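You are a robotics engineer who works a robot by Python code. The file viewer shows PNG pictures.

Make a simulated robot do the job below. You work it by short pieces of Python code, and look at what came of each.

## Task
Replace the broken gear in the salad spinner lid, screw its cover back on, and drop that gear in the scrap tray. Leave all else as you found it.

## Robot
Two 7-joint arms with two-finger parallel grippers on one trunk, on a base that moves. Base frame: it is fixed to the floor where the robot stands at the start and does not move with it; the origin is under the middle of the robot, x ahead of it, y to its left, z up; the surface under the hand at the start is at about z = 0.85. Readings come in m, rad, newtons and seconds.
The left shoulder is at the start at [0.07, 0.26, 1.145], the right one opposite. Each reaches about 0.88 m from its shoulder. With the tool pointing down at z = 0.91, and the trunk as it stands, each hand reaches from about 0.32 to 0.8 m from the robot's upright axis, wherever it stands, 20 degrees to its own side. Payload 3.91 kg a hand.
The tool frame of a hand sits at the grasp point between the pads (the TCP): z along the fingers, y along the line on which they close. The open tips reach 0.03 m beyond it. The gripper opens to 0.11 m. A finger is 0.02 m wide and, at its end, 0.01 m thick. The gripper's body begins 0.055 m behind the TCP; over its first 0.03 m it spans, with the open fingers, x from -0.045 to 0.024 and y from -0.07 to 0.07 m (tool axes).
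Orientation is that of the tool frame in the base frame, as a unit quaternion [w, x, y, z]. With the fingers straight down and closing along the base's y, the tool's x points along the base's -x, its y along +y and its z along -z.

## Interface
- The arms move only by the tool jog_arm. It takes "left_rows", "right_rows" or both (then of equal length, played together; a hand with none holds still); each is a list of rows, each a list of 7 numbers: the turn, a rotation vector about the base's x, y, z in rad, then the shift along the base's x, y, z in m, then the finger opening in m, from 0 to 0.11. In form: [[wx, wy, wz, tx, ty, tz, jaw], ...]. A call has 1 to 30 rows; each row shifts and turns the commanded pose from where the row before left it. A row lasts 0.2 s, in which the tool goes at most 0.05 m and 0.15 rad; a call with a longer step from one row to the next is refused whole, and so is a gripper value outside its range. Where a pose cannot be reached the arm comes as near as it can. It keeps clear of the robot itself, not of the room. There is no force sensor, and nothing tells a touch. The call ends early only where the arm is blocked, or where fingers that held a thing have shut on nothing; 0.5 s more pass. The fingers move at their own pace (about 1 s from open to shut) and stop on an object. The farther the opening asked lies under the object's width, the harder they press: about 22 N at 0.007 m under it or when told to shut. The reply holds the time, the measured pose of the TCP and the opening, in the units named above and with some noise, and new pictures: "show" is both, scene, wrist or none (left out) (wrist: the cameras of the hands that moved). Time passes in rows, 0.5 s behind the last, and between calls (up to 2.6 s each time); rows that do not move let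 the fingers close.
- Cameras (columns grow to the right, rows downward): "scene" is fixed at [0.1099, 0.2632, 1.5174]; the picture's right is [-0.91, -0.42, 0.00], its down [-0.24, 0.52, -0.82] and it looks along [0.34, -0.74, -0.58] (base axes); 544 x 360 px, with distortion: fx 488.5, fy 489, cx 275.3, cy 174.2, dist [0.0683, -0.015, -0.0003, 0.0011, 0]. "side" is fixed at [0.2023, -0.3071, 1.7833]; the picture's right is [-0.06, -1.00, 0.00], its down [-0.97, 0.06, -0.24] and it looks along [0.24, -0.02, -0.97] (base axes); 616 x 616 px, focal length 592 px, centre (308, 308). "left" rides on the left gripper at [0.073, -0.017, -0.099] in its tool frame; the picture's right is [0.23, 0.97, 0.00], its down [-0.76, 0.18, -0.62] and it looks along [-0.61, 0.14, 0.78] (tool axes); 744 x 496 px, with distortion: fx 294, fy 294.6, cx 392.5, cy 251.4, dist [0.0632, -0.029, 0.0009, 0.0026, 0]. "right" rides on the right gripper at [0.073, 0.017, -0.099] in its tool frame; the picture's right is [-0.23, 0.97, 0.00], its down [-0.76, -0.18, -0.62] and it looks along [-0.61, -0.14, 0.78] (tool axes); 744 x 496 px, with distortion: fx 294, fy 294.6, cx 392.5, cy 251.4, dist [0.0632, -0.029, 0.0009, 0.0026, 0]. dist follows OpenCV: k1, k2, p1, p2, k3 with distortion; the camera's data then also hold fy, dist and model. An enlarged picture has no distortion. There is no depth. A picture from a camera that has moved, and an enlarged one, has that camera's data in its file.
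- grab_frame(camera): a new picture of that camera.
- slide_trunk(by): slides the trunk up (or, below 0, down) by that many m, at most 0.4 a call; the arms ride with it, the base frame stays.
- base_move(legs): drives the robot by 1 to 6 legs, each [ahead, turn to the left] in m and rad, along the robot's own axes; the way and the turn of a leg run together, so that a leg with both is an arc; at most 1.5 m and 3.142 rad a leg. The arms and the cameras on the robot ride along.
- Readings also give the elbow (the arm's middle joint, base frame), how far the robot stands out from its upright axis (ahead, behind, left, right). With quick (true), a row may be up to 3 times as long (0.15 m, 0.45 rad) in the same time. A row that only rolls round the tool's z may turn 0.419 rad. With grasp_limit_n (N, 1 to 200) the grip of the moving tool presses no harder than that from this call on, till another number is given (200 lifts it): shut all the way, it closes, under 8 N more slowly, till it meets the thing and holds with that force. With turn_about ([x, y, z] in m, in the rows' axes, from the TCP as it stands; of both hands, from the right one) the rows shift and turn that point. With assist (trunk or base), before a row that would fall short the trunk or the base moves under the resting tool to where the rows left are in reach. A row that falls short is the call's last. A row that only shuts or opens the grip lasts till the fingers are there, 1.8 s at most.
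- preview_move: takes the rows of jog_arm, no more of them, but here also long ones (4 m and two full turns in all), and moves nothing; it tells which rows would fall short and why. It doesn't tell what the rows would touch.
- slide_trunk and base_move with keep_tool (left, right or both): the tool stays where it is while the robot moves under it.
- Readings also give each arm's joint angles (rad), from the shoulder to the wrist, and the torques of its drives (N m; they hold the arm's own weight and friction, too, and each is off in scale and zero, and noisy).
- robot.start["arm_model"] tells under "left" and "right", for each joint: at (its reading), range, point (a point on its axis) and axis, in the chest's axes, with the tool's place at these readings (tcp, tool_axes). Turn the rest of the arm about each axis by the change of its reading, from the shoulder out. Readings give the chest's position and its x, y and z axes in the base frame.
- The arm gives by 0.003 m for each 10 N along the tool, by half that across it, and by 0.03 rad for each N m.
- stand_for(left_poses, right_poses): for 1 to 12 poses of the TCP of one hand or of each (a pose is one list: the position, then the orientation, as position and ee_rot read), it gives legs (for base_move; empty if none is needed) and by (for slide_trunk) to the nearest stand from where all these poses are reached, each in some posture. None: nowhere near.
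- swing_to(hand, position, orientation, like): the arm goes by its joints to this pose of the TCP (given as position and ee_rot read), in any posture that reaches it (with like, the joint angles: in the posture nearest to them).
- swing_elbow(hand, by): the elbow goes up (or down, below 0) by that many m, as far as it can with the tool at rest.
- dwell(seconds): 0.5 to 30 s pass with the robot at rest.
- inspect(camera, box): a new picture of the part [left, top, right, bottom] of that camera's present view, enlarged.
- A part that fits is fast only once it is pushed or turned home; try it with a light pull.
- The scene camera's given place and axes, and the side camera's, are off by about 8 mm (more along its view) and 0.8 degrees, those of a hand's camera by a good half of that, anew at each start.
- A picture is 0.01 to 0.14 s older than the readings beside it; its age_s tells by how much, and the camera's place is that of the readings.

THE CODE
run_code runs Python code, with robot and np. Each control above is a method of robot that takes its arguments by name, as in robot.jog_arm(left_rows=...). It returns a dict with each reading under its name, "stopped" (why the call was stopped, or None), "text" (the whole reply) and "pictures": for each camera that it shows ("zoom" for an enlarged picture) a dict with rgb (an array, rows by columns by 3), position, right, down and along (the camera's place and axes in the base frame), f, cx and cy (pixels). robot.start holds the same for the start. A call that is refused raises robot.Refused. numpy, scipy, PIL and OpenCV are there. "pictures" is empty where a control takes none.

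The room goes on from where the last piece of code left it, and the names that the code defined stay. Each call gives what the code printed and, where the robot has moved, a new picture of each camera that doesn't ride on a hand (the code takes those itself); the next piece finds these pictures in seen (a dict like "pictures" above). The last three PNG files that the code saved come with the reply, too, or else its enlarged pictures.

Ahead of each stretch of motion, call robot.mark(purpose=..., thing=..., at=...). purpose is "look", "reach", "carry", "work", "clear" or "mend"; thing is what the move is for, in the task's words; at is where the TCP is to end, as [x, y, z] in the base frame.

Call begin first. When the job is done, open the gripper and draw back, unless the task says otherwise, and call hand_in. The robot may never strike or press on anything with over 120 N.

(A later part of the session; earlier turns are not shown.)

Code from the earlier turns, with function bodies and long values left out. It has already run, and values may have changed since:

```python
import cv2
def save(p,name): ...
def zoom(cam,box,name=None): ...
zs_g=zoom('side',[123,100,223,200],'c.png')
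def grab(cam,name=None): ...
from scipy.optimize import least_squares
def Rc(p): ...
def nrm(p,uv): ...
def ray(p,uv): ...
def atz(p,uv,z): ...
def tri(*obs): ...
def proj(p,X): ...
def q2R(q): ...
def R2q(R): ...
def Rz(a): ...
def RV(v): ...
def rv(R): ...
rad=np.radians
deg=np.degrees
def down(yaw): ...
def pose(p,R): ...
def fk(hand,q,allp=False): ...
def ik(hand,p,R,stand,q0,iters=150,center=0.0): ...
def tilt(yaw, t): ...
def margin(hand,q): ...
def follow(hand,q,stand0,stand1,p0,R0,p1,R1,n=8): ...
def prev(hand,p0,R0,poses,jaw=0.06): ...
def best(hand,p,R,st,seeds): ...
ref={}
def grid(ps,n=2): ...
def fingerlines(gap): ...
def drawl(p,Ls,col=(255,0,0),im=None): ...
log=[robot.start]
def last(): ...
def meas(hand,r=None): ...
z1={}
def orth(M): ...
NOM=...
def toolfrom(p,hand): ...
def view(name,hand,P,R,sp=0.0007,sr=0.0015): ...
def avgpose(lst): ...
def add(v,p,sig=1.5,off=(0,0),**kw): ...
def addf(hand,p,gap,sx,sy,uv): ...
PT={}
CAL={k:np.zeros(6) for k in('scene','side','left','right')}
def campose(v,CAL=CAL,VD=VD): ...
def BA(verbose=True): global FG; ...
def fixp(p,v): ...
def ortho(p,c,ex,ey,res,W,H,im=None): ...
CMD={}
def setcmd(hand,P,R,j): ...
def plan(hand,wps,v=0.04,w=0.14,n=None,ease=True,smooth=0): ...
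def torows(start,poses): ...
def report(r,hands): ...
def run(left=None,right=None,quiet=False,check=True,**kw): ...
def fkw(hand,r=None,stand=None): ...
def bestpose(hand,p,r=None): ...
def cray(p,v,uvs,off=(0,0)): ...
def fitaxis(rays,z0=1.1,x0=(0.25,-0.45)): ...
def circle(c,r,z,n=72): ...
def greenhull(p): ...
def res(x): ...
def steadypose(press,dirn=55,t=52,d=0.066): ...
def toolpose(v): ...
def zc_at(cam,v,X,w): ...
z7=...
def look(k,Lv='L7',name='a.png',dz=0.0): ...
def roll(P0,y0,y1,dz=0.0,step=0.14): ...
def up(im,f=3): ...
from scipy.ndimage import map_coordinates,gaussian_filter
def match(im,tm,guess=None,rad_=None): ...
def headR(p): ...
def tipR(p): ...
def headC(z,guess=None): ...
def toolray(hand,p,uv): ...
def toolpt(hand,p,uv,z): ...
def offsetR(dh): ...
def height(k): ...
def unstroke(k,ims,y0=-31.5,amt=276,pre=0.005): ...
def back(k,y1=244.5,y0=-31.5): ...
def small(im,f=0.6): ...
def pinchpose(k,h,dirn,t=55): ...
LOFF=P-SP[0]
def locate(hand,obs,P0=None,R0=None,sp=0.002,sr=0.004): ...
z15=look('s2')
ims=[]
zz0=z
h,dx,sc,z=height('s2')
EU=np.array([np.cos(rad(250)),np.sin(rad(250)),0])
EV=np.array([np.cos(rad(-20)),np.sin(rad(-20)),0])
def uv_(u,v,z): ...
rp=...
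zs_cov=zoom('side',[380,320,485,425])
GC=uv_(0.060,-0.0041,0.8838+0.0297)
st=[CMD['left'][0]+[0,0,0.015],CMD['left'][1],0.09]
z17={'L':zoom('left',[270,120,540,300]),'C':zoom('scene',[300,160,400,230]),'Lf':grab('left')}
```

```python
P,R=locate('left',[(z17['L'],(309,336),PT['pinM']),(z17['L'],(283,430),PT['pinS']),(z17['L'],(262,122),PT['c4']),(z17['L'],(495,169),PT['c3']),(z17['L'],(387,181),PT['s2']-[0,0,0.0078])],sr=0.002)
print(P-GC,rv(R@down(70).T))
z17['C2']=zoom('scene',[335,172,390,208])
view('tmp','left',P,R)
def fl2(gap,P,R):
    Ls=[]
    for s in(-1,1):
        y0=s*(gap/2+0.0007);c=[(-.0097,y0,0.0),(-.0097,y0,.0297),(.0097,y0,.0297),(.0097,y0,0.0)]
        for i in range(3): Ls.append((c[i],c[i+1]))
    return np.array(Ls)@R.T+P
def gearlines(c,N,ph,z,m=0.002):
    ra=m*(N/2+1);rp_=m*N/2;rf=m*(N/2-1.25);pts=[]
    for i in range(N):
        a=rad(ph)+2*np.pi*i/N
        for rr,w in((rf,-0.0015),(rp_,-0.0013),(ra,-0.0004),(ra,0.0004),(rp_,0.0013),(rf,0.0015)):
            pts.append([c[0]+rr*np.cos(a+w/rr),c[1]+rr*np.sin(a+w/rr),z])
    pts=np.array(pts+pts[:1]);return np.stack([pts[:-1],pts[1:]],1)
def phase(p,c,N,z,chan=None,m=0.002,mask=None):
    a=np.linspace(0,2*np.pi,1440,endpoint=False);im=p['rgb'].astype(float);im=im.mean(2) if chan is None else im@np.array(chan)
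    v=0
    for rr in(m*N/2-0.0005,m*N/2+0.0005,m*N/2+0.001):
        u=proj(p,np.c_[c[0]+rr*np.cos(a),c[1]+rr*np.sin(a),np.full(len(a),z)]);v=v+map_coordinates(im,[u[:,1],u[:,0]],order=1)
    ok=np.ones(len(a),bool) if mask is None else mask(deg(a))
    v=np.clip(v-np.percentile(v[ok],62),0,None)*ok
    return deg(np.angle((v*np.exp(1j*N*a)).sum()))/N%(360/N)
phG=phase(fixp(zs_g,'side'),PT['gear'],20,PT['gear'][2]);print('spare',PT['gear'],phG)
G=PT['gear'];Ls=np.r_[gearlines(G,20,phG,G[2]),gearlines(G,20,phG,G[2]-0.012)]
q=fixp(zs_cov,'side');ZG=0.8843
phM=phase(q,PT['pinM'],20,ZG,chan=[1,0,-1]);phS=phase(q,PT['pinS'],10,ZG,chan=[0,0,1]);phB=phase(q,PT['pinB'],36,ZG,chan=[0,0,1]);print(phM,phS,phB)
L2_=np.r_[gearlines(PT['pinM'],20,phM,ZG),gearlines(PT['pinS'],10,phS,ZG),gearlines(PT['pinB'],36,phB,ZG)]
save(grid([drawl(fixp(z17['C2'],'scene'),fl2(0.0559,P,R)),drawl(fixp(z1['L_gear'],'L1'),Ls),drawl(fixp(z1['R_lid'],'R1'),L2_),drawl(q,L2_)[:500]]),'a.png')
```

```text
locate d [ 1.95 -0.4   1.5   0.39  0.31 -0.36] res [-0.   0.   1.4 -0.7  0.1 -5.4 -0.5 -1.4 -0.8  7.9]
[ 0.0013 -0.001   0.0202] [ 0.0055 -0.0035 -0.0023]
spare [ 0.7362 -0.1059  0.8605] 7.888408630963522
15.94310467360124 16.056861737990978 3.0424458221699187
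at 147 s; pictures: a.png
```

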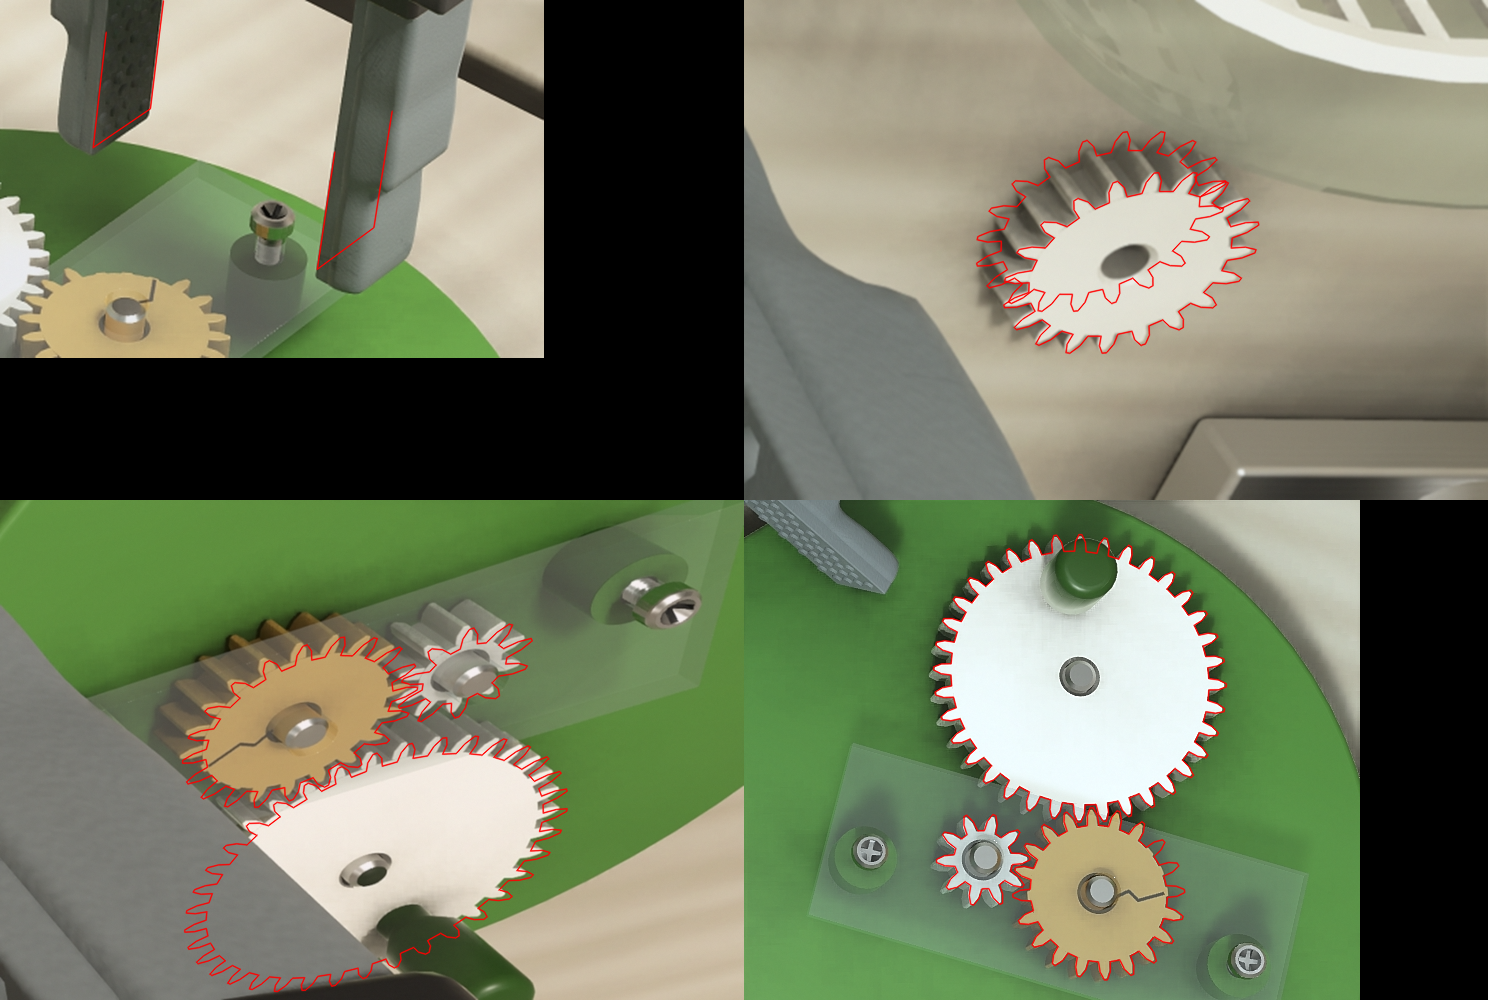

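```python
def locate(hand,obs,fobs=(),P0=None,R0=None,sp=0.002,sr=0.002):
    P0=CMD[hand][0] if P0 is None else P0;R0=meas(hand)[1] if R0 is None else R0;c=CAL[hand]
    N=[(nrm(p,uv)[:2],np.array(X),p['f']) for p,uv,X in obs]
    def res(x):
        P=P0+x[:3];R=RV(x[3:])@R0;Pc=P+R@(NOM[hand][0]+c[:3]);Rc_=R@NOM[hand][1]@RV(c[3:]);out=[]
        for n,X,f in N:
            v=(X-Pc)@Rc_;out.append((v[:2]/v[2]-n)*f/1.5)
        for p,uv,T in fobs: out.append((proj(p,P+R@np.array(T))-uv)/1.5)
        return np.r_[np.concatenate(out),x[:3]/sp,x[3:]/sr]
    s=least_squares(res,np.zeros(6),x_scale=1e-3,loss='soft_l1',f_scale=1.5);print('locate d',np.round(s.x*1e3,2),'res',np.round(s.fun[:-6]*1.5,1))
    return P0+s.x[:3],RV(s.x[3:])@R0
def fc(gap,sx,sy): return (sx*0.0097,sy*(gap/2+0.0007),0.0297)
q=fixp(z17['C2'],'scene')
P,R=locate('left',[(z17['L'],(309,336),PT['pinM']),(z17['L'],(283,430),PT['pinS']),(z17['L'],(262,120),PT['c4']),(z17['L'],(495,169),PT['c3'])],[(q,(93,152),fc(.0559,-1,-1)),(q,(152,111),fc(.0559,1,-1)),(q,(316,274),fc(.0559,-1,1))])
LOFF=P-CMD['left'][0];print(LOFF)
r=run(left=plan('left',[(GC-LOFF,None,None)],v=0.008))
z18={'L':zoom('left',[270,120,540,300]),'C':zoom('scene',[335,180,390,216])}
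save(grid([z18['L'],drawl(fixp(z18['C'],'scene'),fl2(0.0559,GC,R))]),'a.png')
```

```text
locate d [ 1.8  -0.23  0.62  0.32 -0.59 -0.26] res [-0.7  1.8  0.6  1.3 -1.  -2.3 -0.4  0.  -0.4 -1.  -2.2  1.1  0.7 -1.1]
[ 0.0018 -0.0002  0.0006]
left t 148.3 pos [ 0.2874 -0.5359  0.9123] dP [ 2.1  0.9 -0.6] dR [ 5.1 -3.8 -1.9] gap 0.0559 q [1.808, -0.257, -2.101, 0.873, -1.255, 0.552, -1.292] tq [29.5, 2.55, 5.21, -2.16, 0.2, -0.05, -0.01] chest z 1.1447
at 148 s; pictures: scene, side, a.png
```

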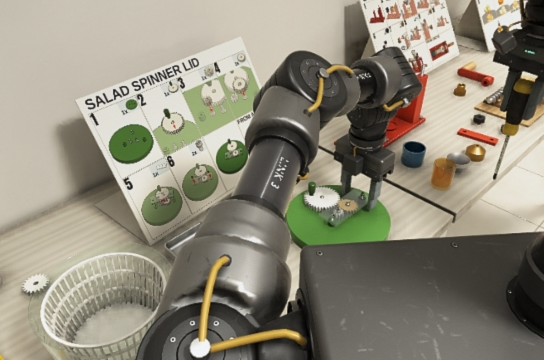

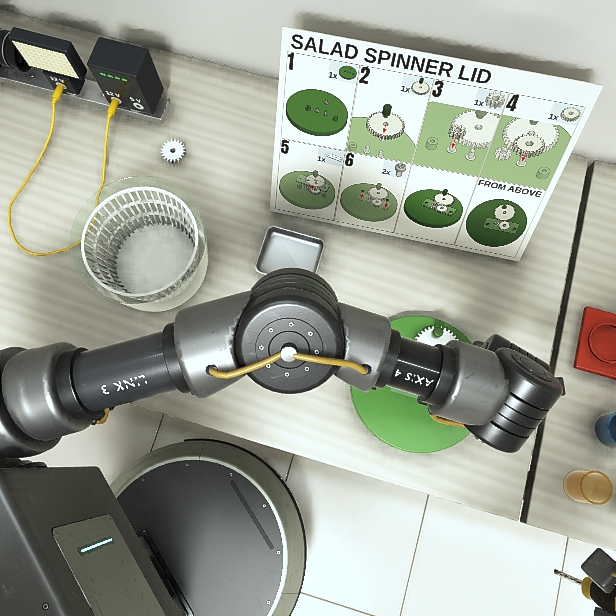

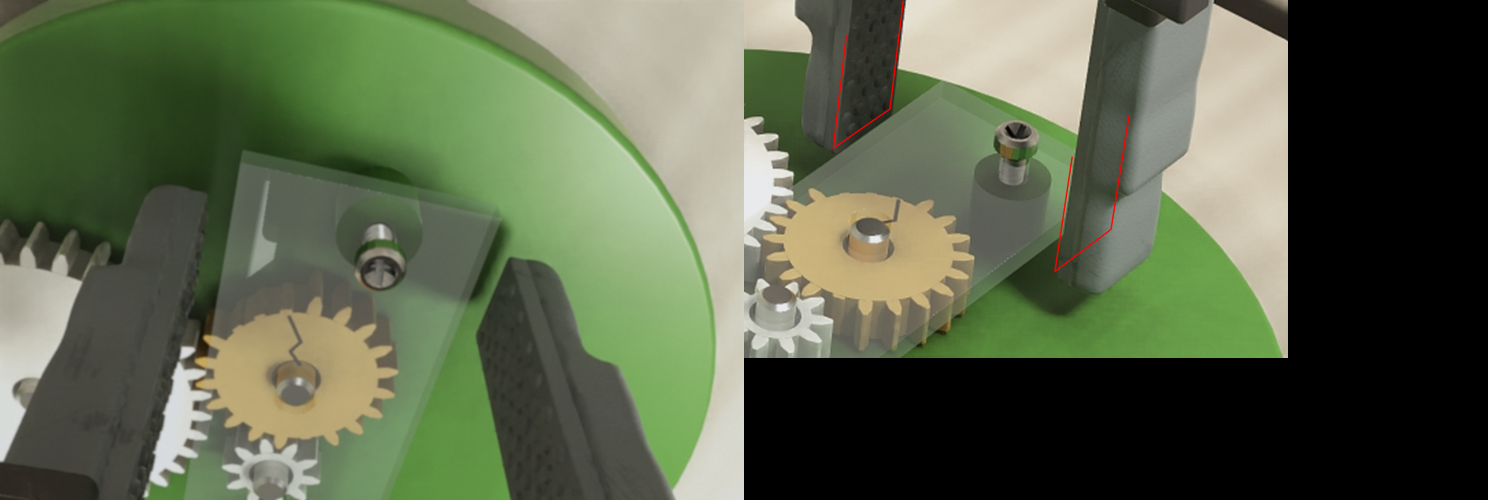

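```python
q=fixp(z18['C'],'scene')
P,R=locate('left',[(z18['L'],(296,393),PT['pinM']),(z18['L'],(241,163),PT['c4']),(z18['L'],(501,218),PT['c3'])],[(q,(91,151),fc(.0559,-1,-1)),(q,(150,111),fc(.0559,1,-1)),(q,(315,273),fc(.0559,-1,1))])
dv=(GC-P)@EV;print(P-GC,dv)
Pl=CMD['left'][0]+EV*dv
r=run(left=[[Pl,down(70),0.056],[Pl,down(70),0.0]])
COV_CMD=list(CMD['left'])
z19={'L':zoom('left',[270,130,540,340]),'C':zoom('scene',[305,180,385,233])}
robot.mark(purpose='carry',thing='cover',at=[float(x) for x in GC-EU*0.218-[0,0,0.033]])
r=run(left=[[Pl+[0,0,d],down(70),0.0] for d in(0.002,0.005,0.009,0.015)])
z20={'L':zoom('left',[270,130,540,340]),'C':zoom('scene',[305,180,385,233])}
save(grid([z19['L'],z19['C'],z20['L'],z20['C']]),'a.png')
```

```text
locate d [ 1.18 -0.42  0.07  0.22  0.14  0.47] res [-0.2  1.1 -0.7 -0.2 -0.9 -0.2  0.8 -0.8 -1.6 -0.2 -1.4  0.2]
[-0.0006 -0.0002 -0.0005] 0.0005197569745742229
left t 149.5 pos [ 0.2877 -0.5364  0.9126] dP [ 1.9  0.6 -0.3] dR [ 5.1 -3.8 -1.9] gap 0.0455 q [1.808, -0.258, -2.105, 0.866, -1.255, 0.557, -1.295] tq [30.86, 3.23, 5.45, -2.23, 0.41, 0.01, -0.08] chest z 1.1447
left t 150.7 pos [ 0.2875 -0.5355  0.9275] dP [ 1.7  1.5 -0.4] dR [ 3.9 -2.1 -1.9] gap 0.046 q [1.834, -0.26, -2.101, 0.864, -1.269, 0.579, -1.302] tq [29.71, 2.46, 4.74, -2.37, -0.03, 0.1, 0.05] chest z 1.1447
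at 151 s; pictures: scene, side, a.png
```

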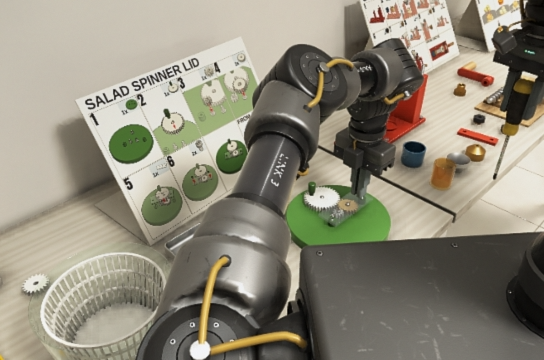

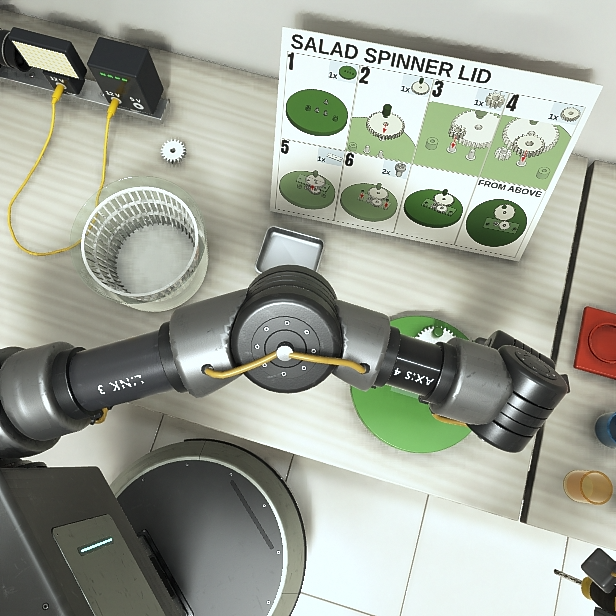

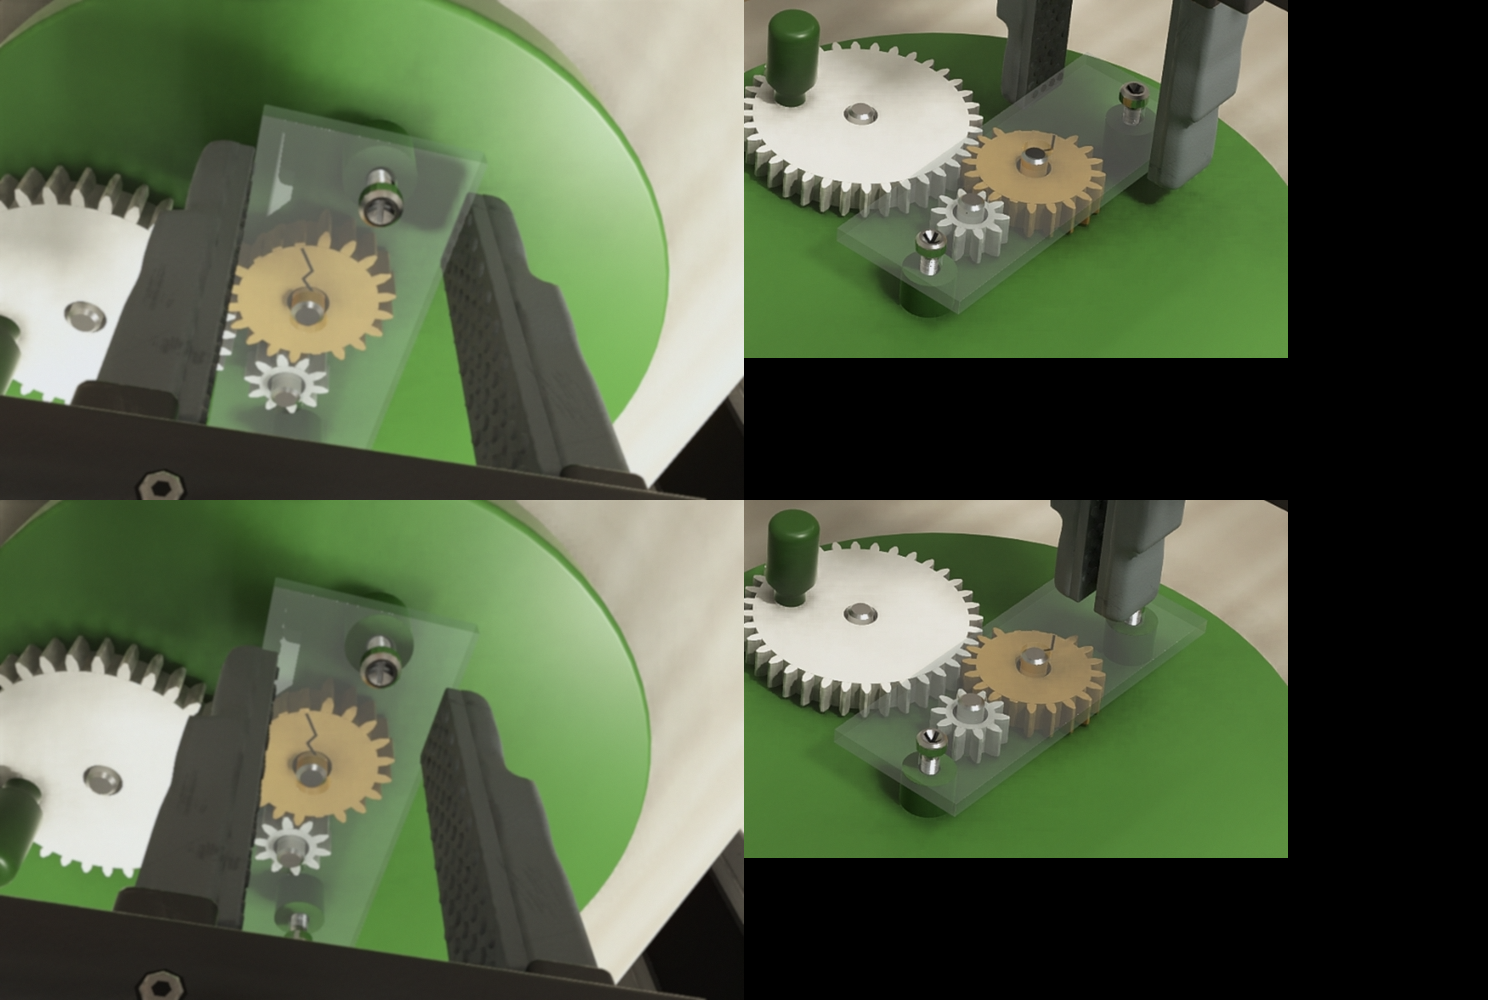

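```python
print(log[-2]['text'][:330]);print(log[-1]['text'][:330])
z21={'L':zoom('left',[270,130,540,340]),'C':zoom('scene',[305,180,385,233])}
save(grid([up(z19['C']['rgb'][30:330,80:500],1.75),up(z21['C']['rgb'][30:330,80:500],1.75),up(z19['L']['rgb'][80:380,150:570],1.75),z21['L']]),'a.png')
print(height('s1')[:3],z19['L']['age_s'],z20['L']['age_s'],z20['C']['age_s'])
```

```text
time: 149.5
left_position: [0.2877, -0.5364, 0.9126]
left_ee_rot: [0.003, -0.573, 0.82, 0.001]
left_finger_gap: 0.0455
left_joint angles: [1.808, -0.258, -2.105, 0.866, -1.255, 0.557, -1.295]
left_joint torques: [30.86, 3.23, 5.45, -2.23, 0.41, 0.01, -0.08]
left_elbow: [0.3301, -0.296, 1.2144]
right_position: [0.0507, -0.611, 1.
time: 150.7
left_position: [0.2875, -0.5355, 0.9275]
left_ee_rot: [0.002, -0.573, 0.82, 0.001]
left_finger_gap: 0.046
left_joint angles: [1.834, -0.26, -2.101, 0.864, -1.269, 0.579, -1.302]
left_joint torques: [29.71, 2.46, 4.74, -2.37, -0.03, 0.1, 0.05]
left_elbow: [0.3291, -0.2955, 1.2246]
right_position: [0.0505, -0.611, 1.12
(np.float64(0.0031007147188173256), np.float64(-0.01649241470775542), 0.9053566455841064) 0.024 0.035 0.02
at 151 s; pictures: a.png
```

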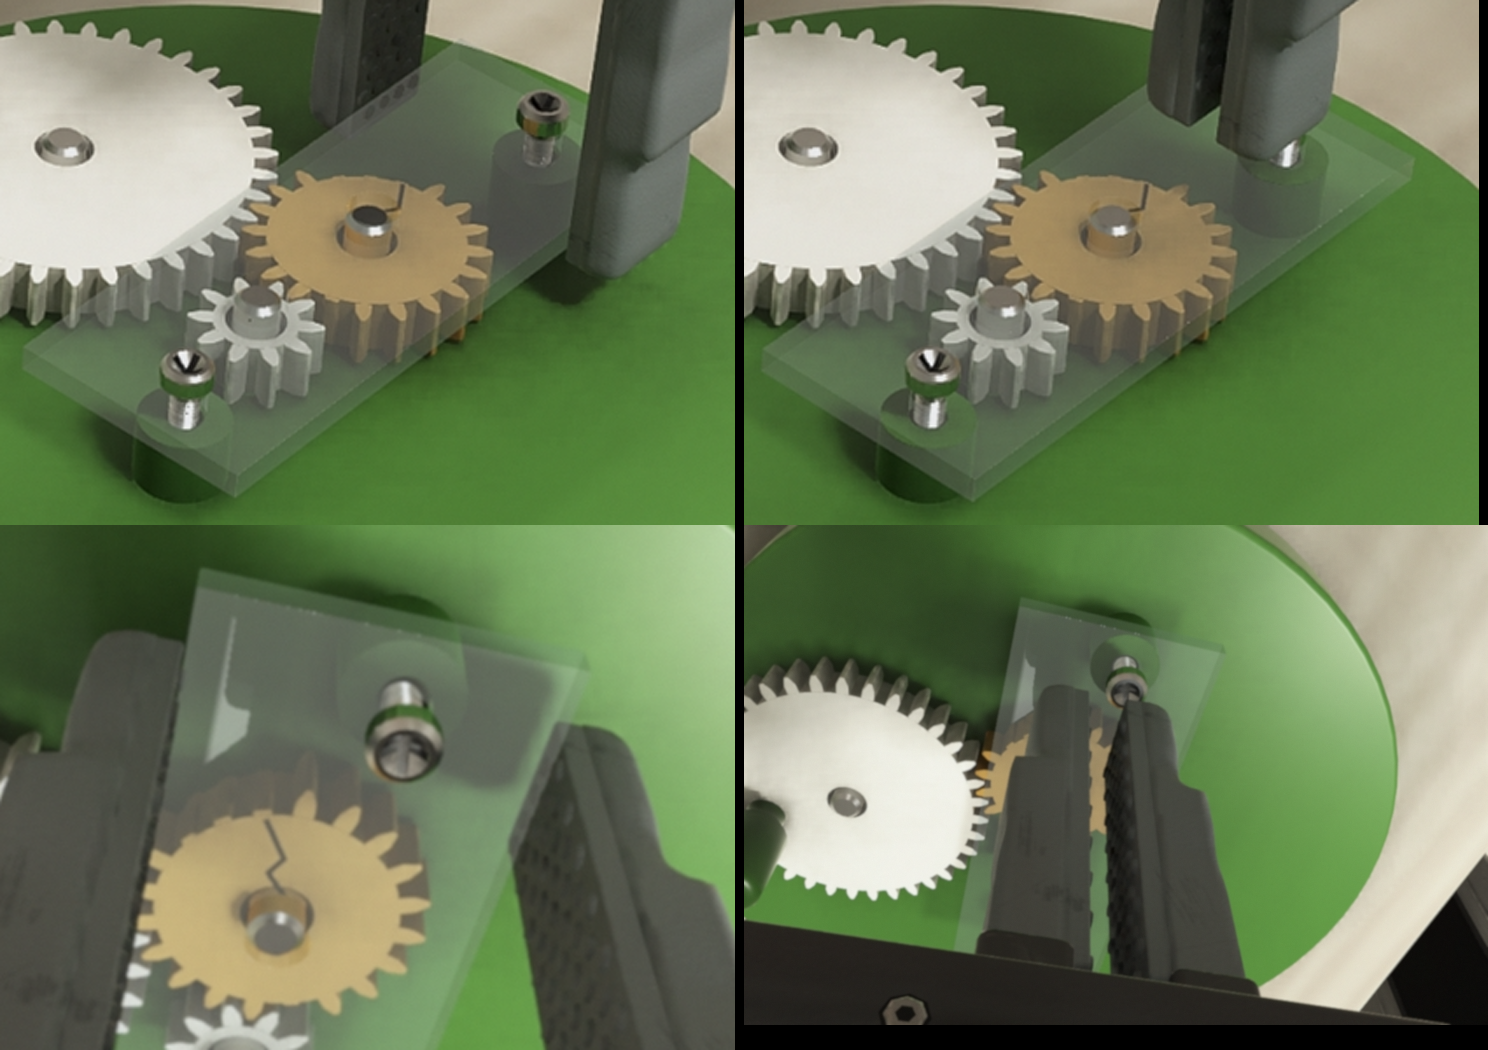

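```python
robot.mark(purpose='mend',thing='cover',at=[float(x) for x in GC-[0,0,0.004]])
Pg=COV_CMD[0]-[0,0,0.0033]
st=[CMD['left'][0],down(70),0.056]
r=run(left=[st]+plan(st,[(Pg,None,None)],v=0.008)+[[Pg,down(70),0.0]])
def lk(): return {'L':zoom('left',[270,130,540,340]),'C':zoom('scene',[305,180,385,233])}
za=lk()
r=run(left=[[Pg+[0,0,d],down(70),0.0] for d in(0.001,0.0025)])
zb_=lk()
save(grid([za['L'],za['C'],zb_['L'],zb_['C']]),'a.png')
```

```text
left t 154.2 pos [ 0.2871 -0.5368  0.9094] dP [ 1.3  0.2 -0.2] dR [ 4.4  0.7 -1.9] gap 0.0453 q [1.801, -0.258, -2.108, 0.866, -1.251, 0.555, -1.293] tq [30.11, 2.67, 4.95, -2.74, -0.13, -0.16, -0.03] chest z 1.1447
left t 154.9 pos [ 0.2869 -0.5372  0.9111] dP [ 1.1 -0.2 -1. ] dR [ 4.4  0.7 -1.9] gap 0.0453 q [1.805, -0.26, -2.108, 0.862, -1.253, 0.559, -1.295] tq [30.63, 2.94, 4.62, -1.77, -0.06, 0.09, -0.05] chest z 1.1447
at 155 s; pictures: scene, side, a.png
```

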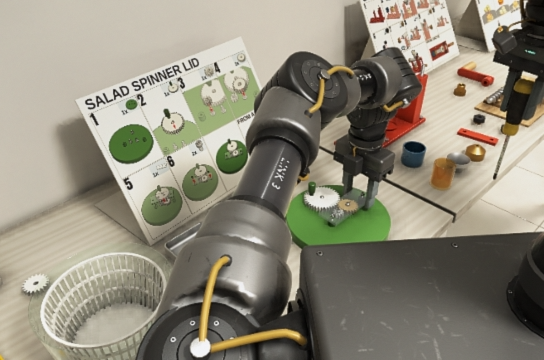

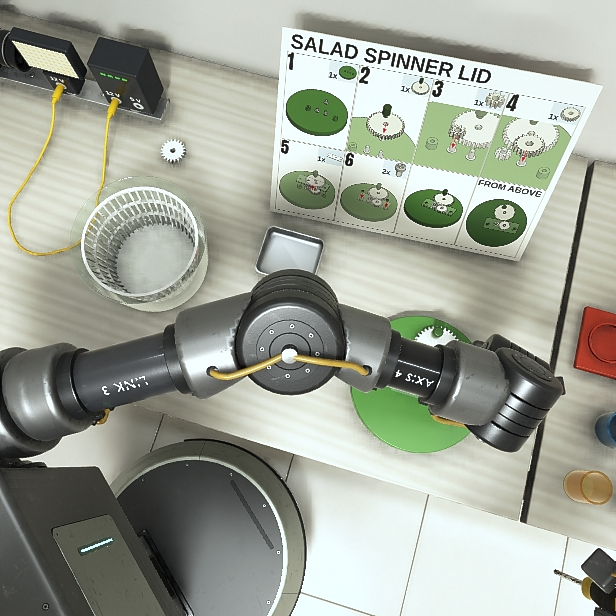

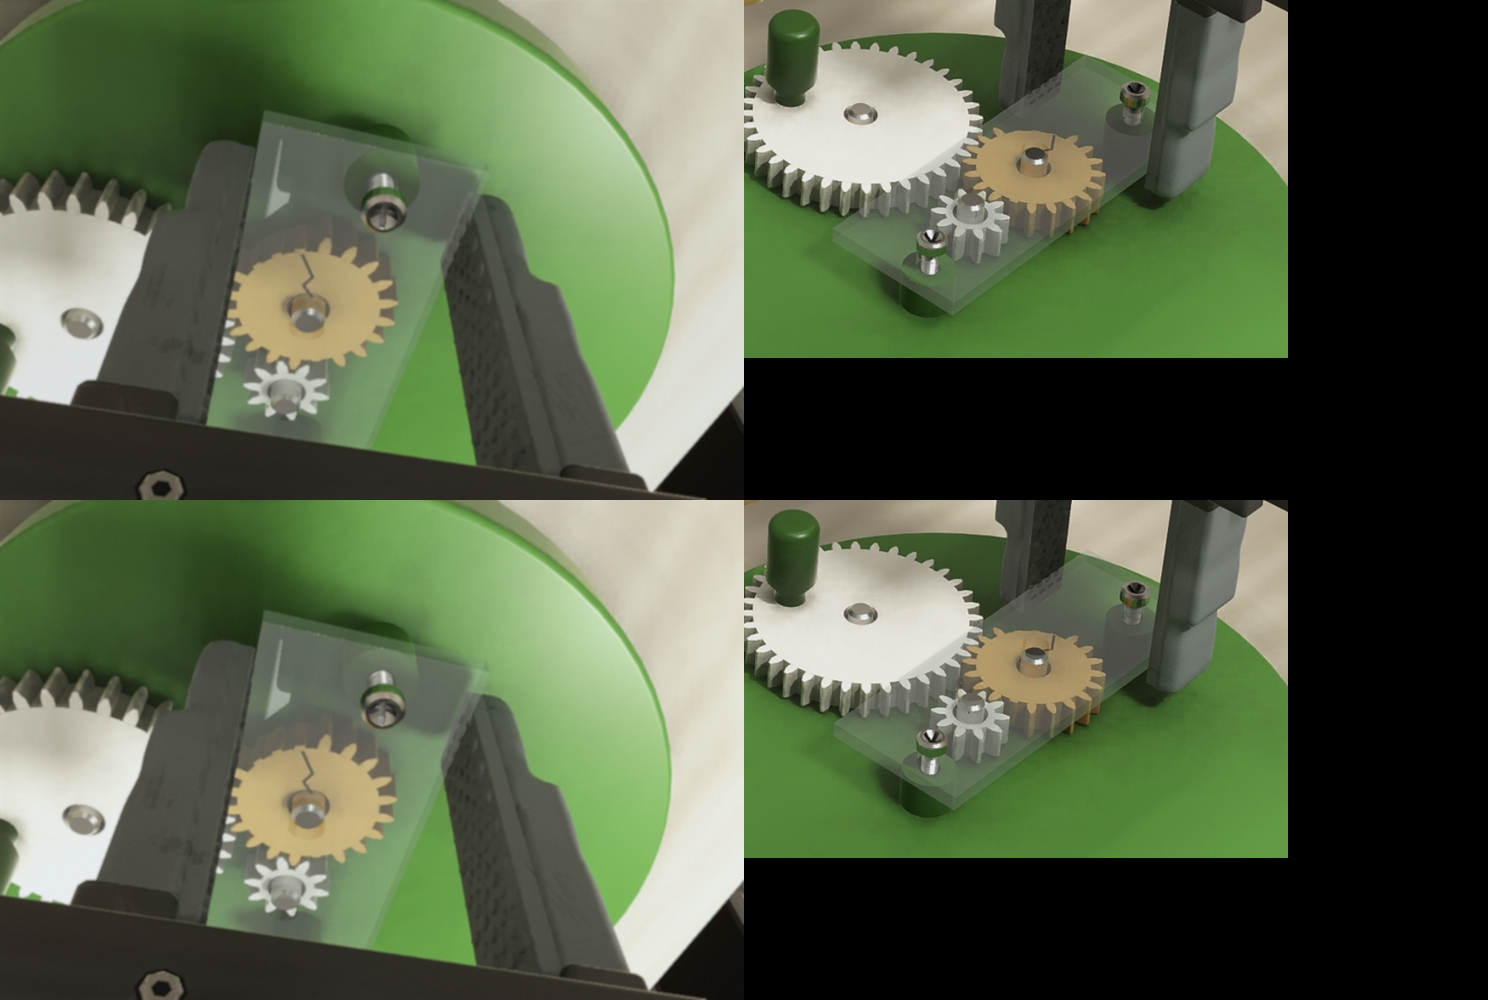

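```python
r=run(left=[[Pg+[0,0,d],down(70),0.0] for d in(0.004,0.005)])
zc_=lk()
print(height('s1')[:3],height('s2')[:3])
save(grid([up(zb_['C']['rgb'][30:330,80:500],1.75),up(zc_['C']['rgb'][30:330,80:500],1.75),zb_['L'],zc_['L']]),'a.png')
```

```text
left t 155.6 pos [ 0.2875 -0.5358  0.9133] dP [ 1.7  1.2 -1.3] dR [ 4.4  0.7 -1.9] gap 0.0453 q [1.81, -0.253, -2.101, 0.873, -1.253, 0.555, -1.293] tq [32.13, 2.89, 5.07, -2.56, -0.16, 0.18, -0.12] chest z 1.1447
(np.float64(0.0034529453841575723), np.float64(-5.403212109073447), 0.906324565410614) (np.float64(0.0038987129263502295), np.float64(-3.9946688441750506), 0.3947716951370239)
at 156 s; pictures: scene, side, a.png
```

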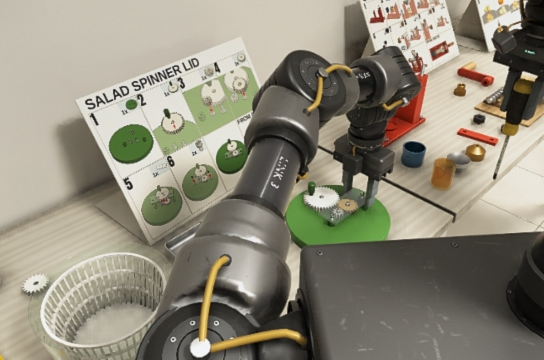

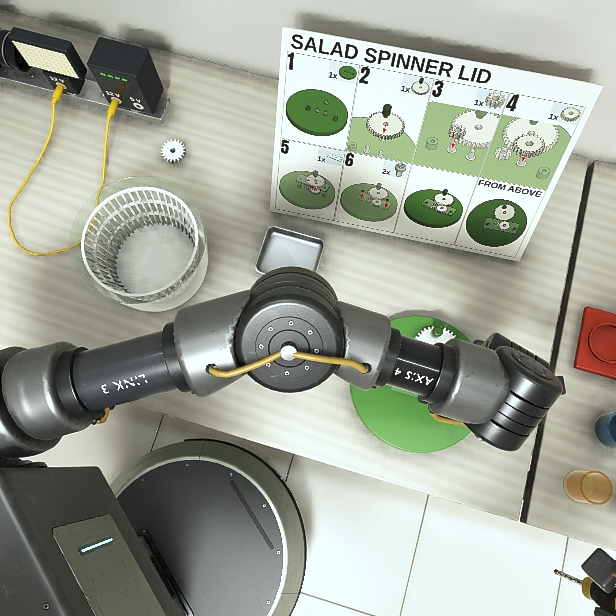

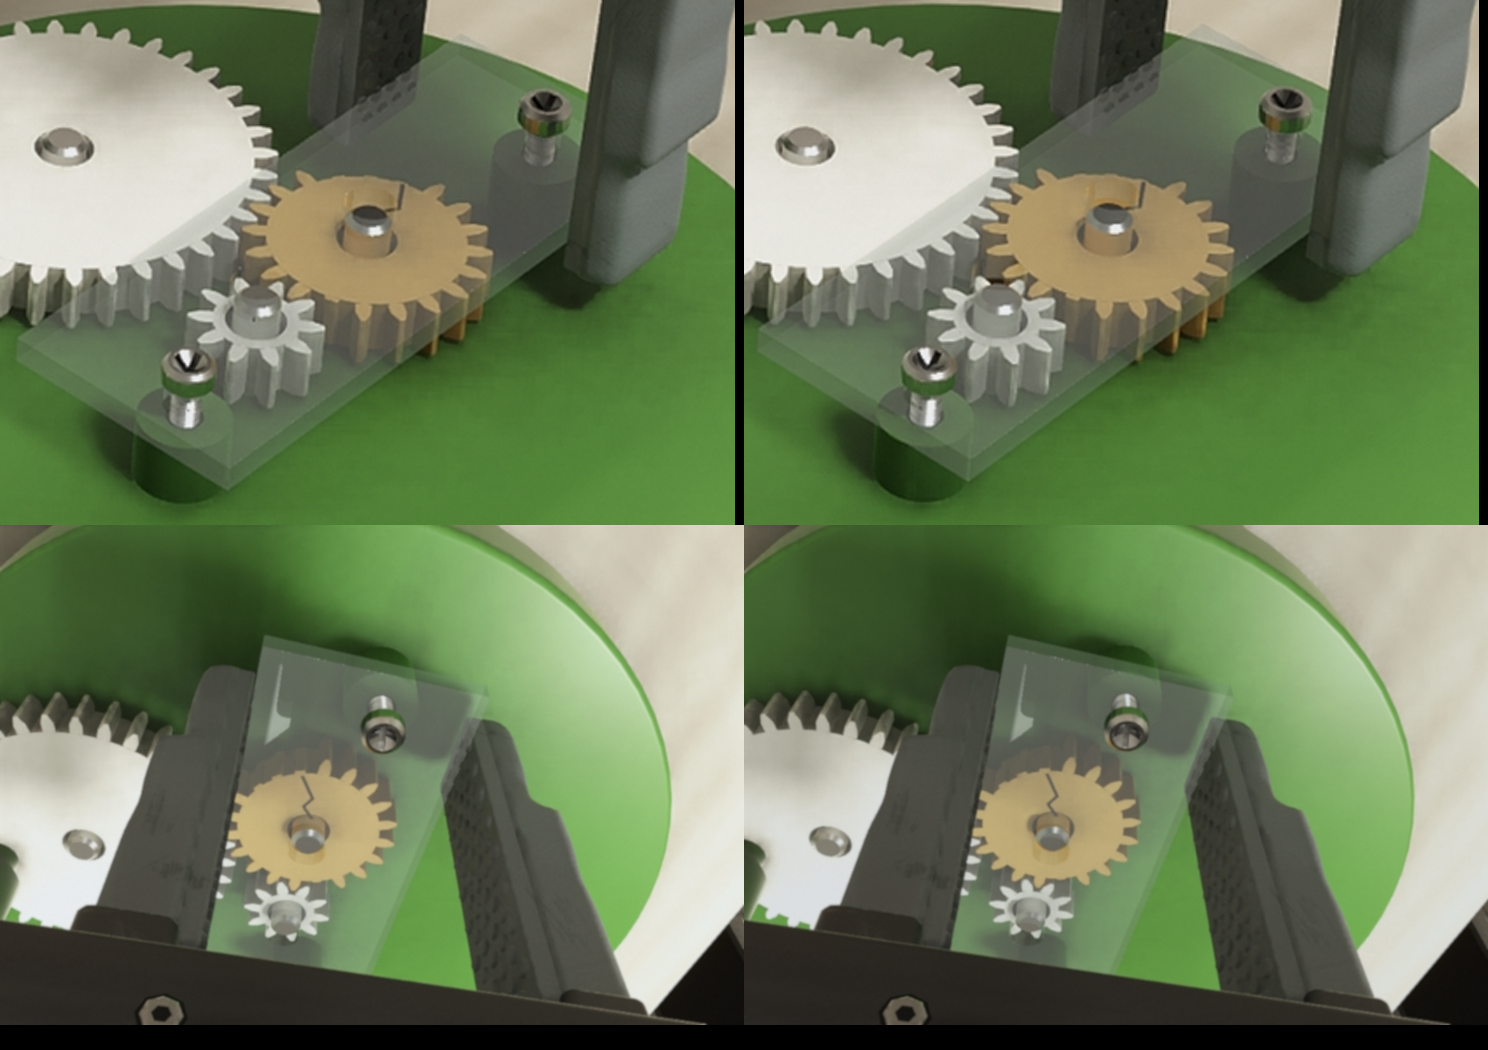

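```python
a=height('s1')[3];b=height('s2')[3]
save(grid([up(k['rgb'][120:330,200:325]) for k in(z7['C'],a,z15['C'],b)],4),'a.png')
c=zoom('scene',[270,170,410,270]);
def anag(a,b):
    g=lambda p:cv2.cvtColor(p['rgb'],cv2.COLOR_RGB2GRAY);return np.dstack([g(a),g(b),g(b)])
save(grid([up(anag(ref['scene_lid'],c),1.36),zoom('left',[380,180,470,240])]),'b.png')
```

```text
at 156 s; pictures: a.png, b.png
```

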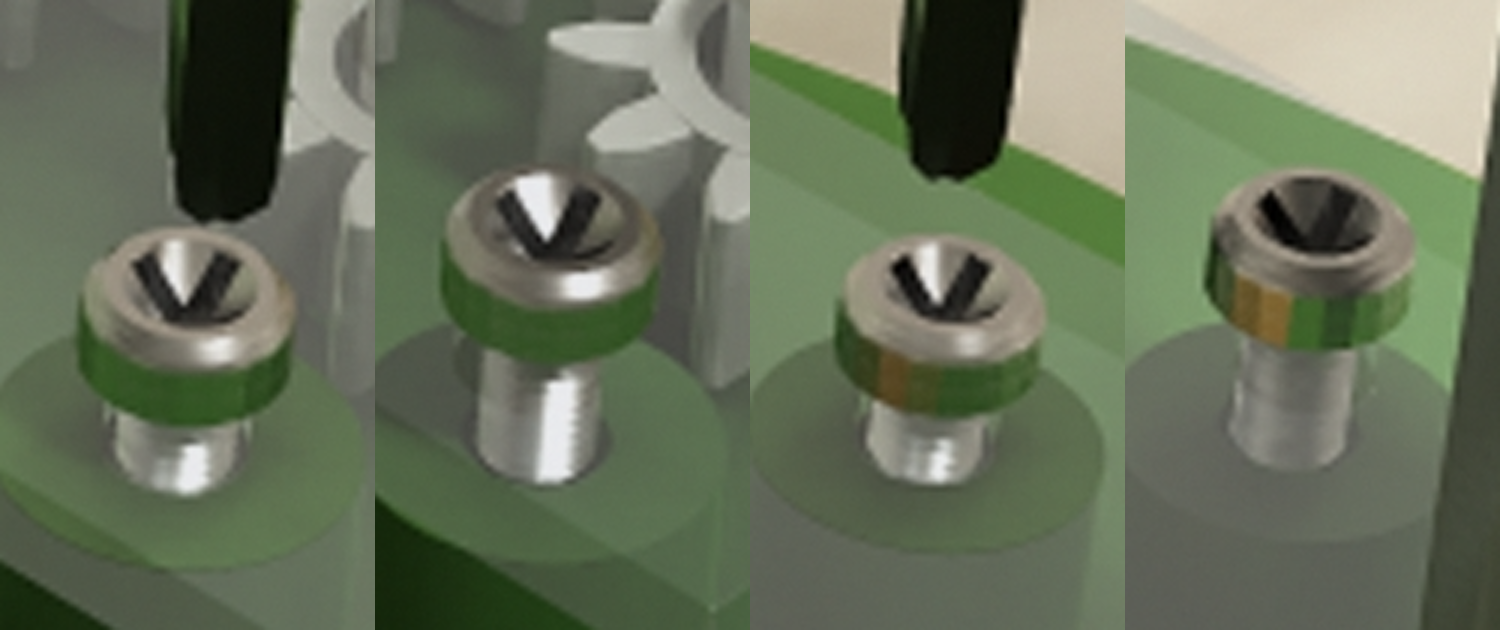

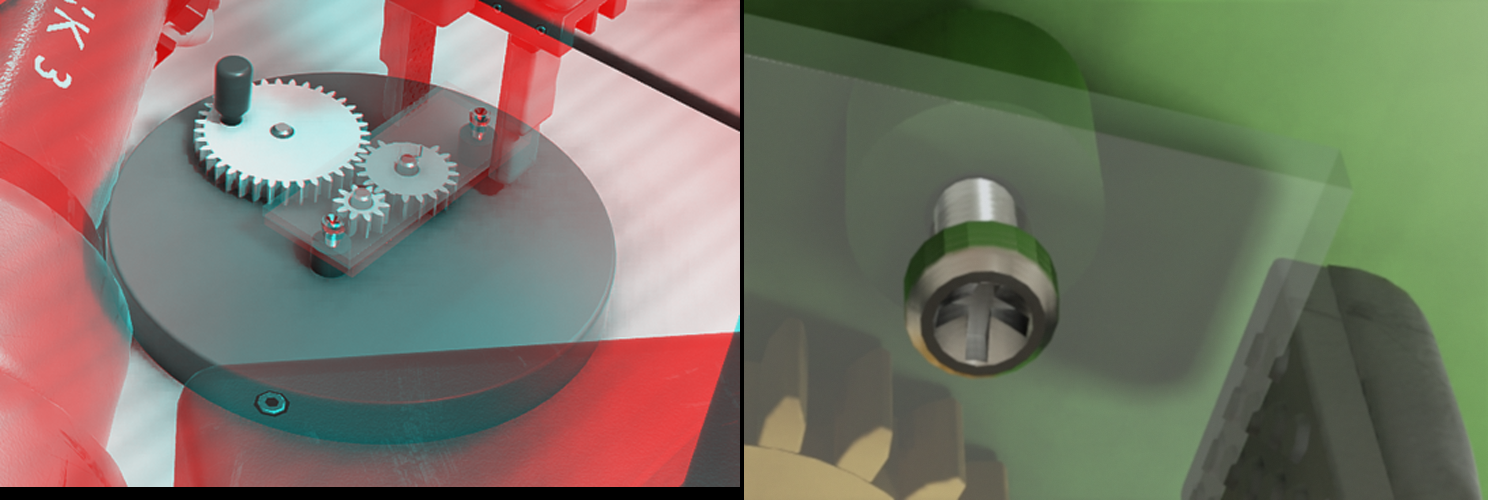

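```python
r=run(left=[[Pg+[0,0,d],down(70),0.0] for d in(0.006,0.0072)])
a2=height('s1')[3];b2=height('s2')[3]
save(grid([up(k['rgb'][110:330,190:315]) for k in(a,a2,b,b2)],4),'a.png')
c=zoom('scene',[270,170,410,270]);zd_=lk()
save(grid([up(anag(ref['scene_lid'],c),1.36),anag(zb_['L'],zd_['L'])]),'b.png')
```

```text
left t 156.2 pos [ 0.2863 -0.5372  0.9149] dP [ 0.5 -0.2 -1.9] dR [ 4.4  0.7 -1.9] gap 0.0452 q [1.813, -0.253, -2.101, 0.873, -1.255, 0.557, -1.293] tq [32.08, 3.34, 5.87, -2.57, -0.14, 0.3, -0.08] chest z 1.1447
at 156 s; pictures: scene, side, a.png, b.png
```

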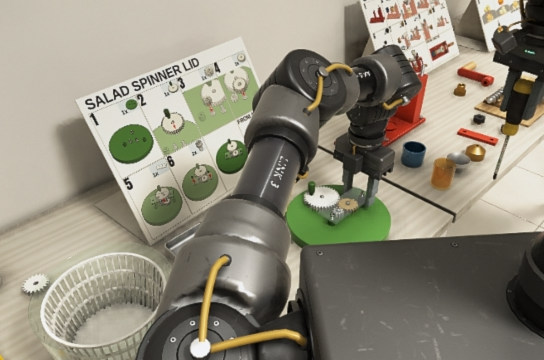

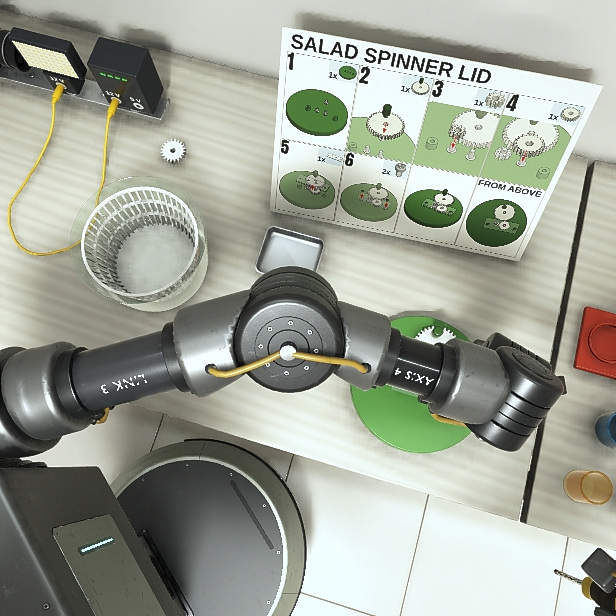

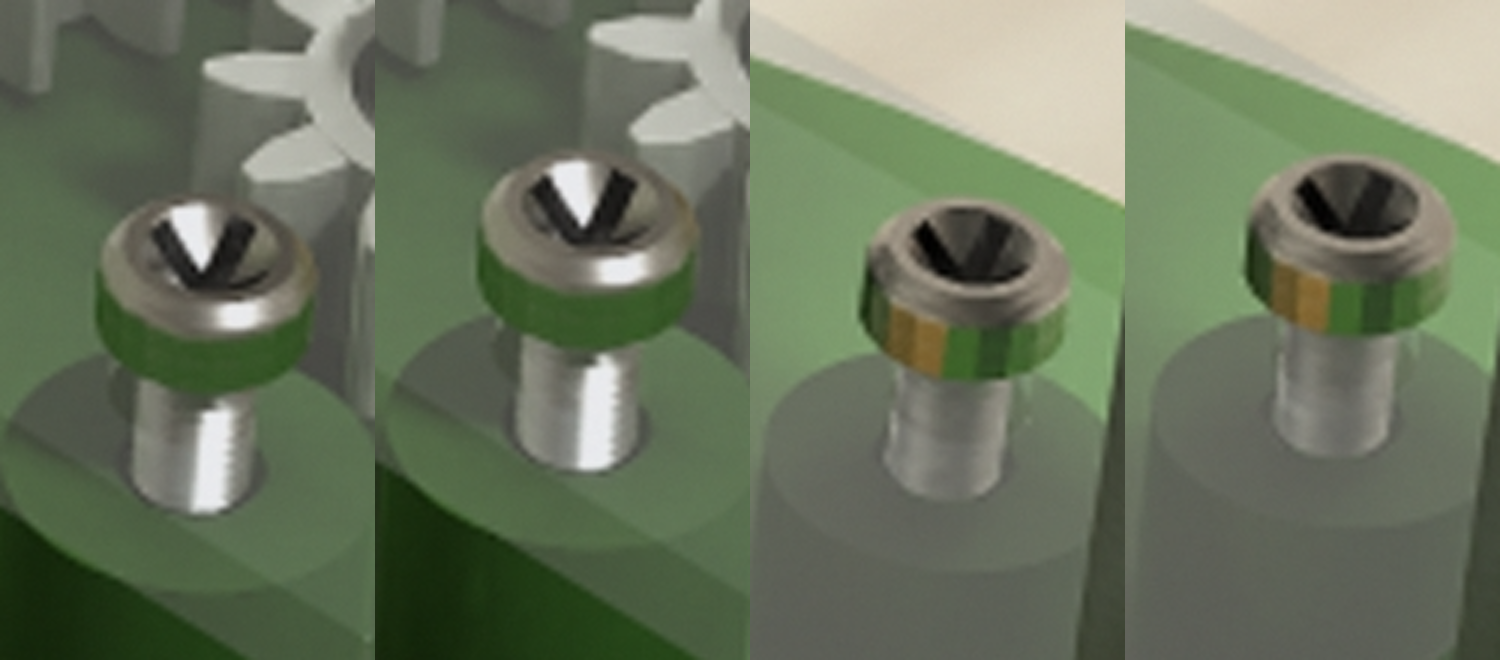

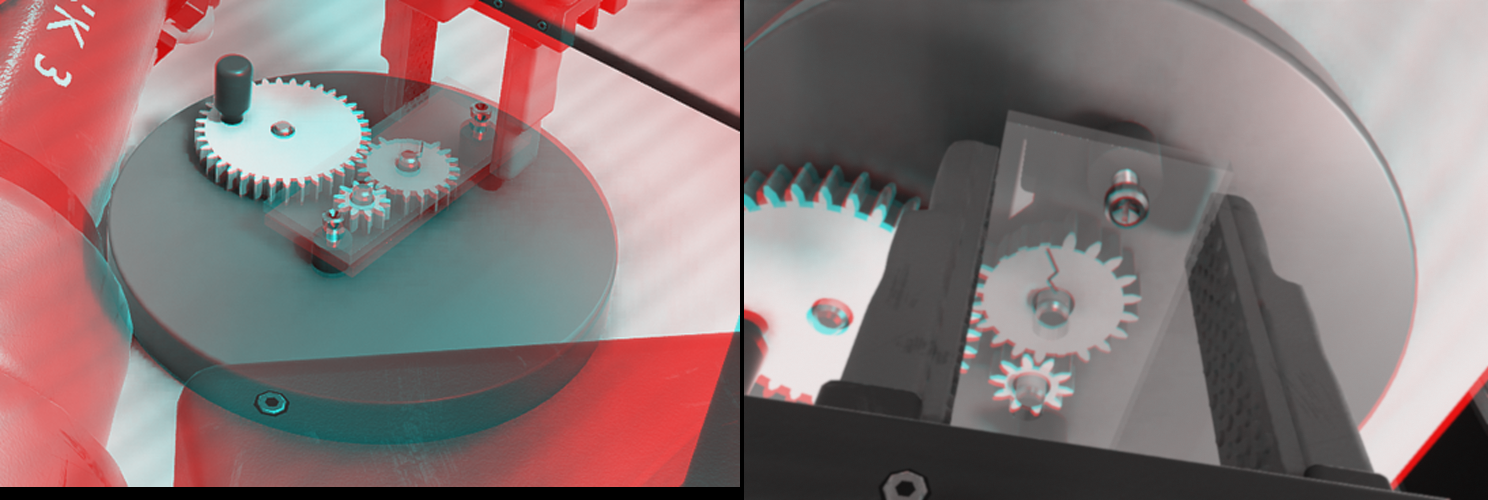

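```python
robot.mark(purpose='mend',thing='cover',at=[0.323,-0.440,0.90])
r=run(left=[[Pg+[0,0,d],down(70),0.0] for d in(0.005,0.0025,0.0005)]+[[Pg+[0,0,0.0005],down(70),0.056]])
RT=tilt(70,55);GT=uv_(-0.0285,-0.0041,0.8755)-RT@np.array([-0.0097,0,0.0297]);print(GT)
LOFF_T=np.array([0.0013,0.0,0.0])
r=run(left=plan('left',[(Pg+[0,0,0.028],None,None),(GT-LOFF_T+[0,0,0.034],RT,None),(GT-LOFF_T+[0,0,0.016],RT,None)],v=0.025,smooth=1))
z22={'L':zoom('left',[270,20,540,290]),'C':zoom('scene',[290,180,385,243])}
save(grid([z22['L'],z22['C']]),'a.png');print(r['left_elbow'])
```

```text
left t 157.4 pos [ 0.2868 -0.5368  0.9092] dP [ 1.   0.2 -0.9] dR [ 7.2  0.2 -0.8] gap 0.0563 q [1.803, -0.262, -2.11, 0.859, -1.253, 0.56, -1.297] tq [30.41, 3.75, 4.67, -2.21, 0.01, 0.06, -0.02] chest z 1.1447
[ 0.3238 -0.4363  0.9005]
left t 160.5 pos [ 0.323  -0.4361  0.9172] dP [0.5 0.2 0.7] dR [9.8 1.5 1.1] gap 0.0563 q [1.504, 0.656, -1.77, 2.112, -0.449, -0.56, -1.36] tq [25.38, 0.02, 10.16, 1.79, 2.26, -0.17, 0.07] chest z 1.1453
[0.5989, -0.1005, 1.1184]
at 161 s; pictures: scene, side, a.png
```

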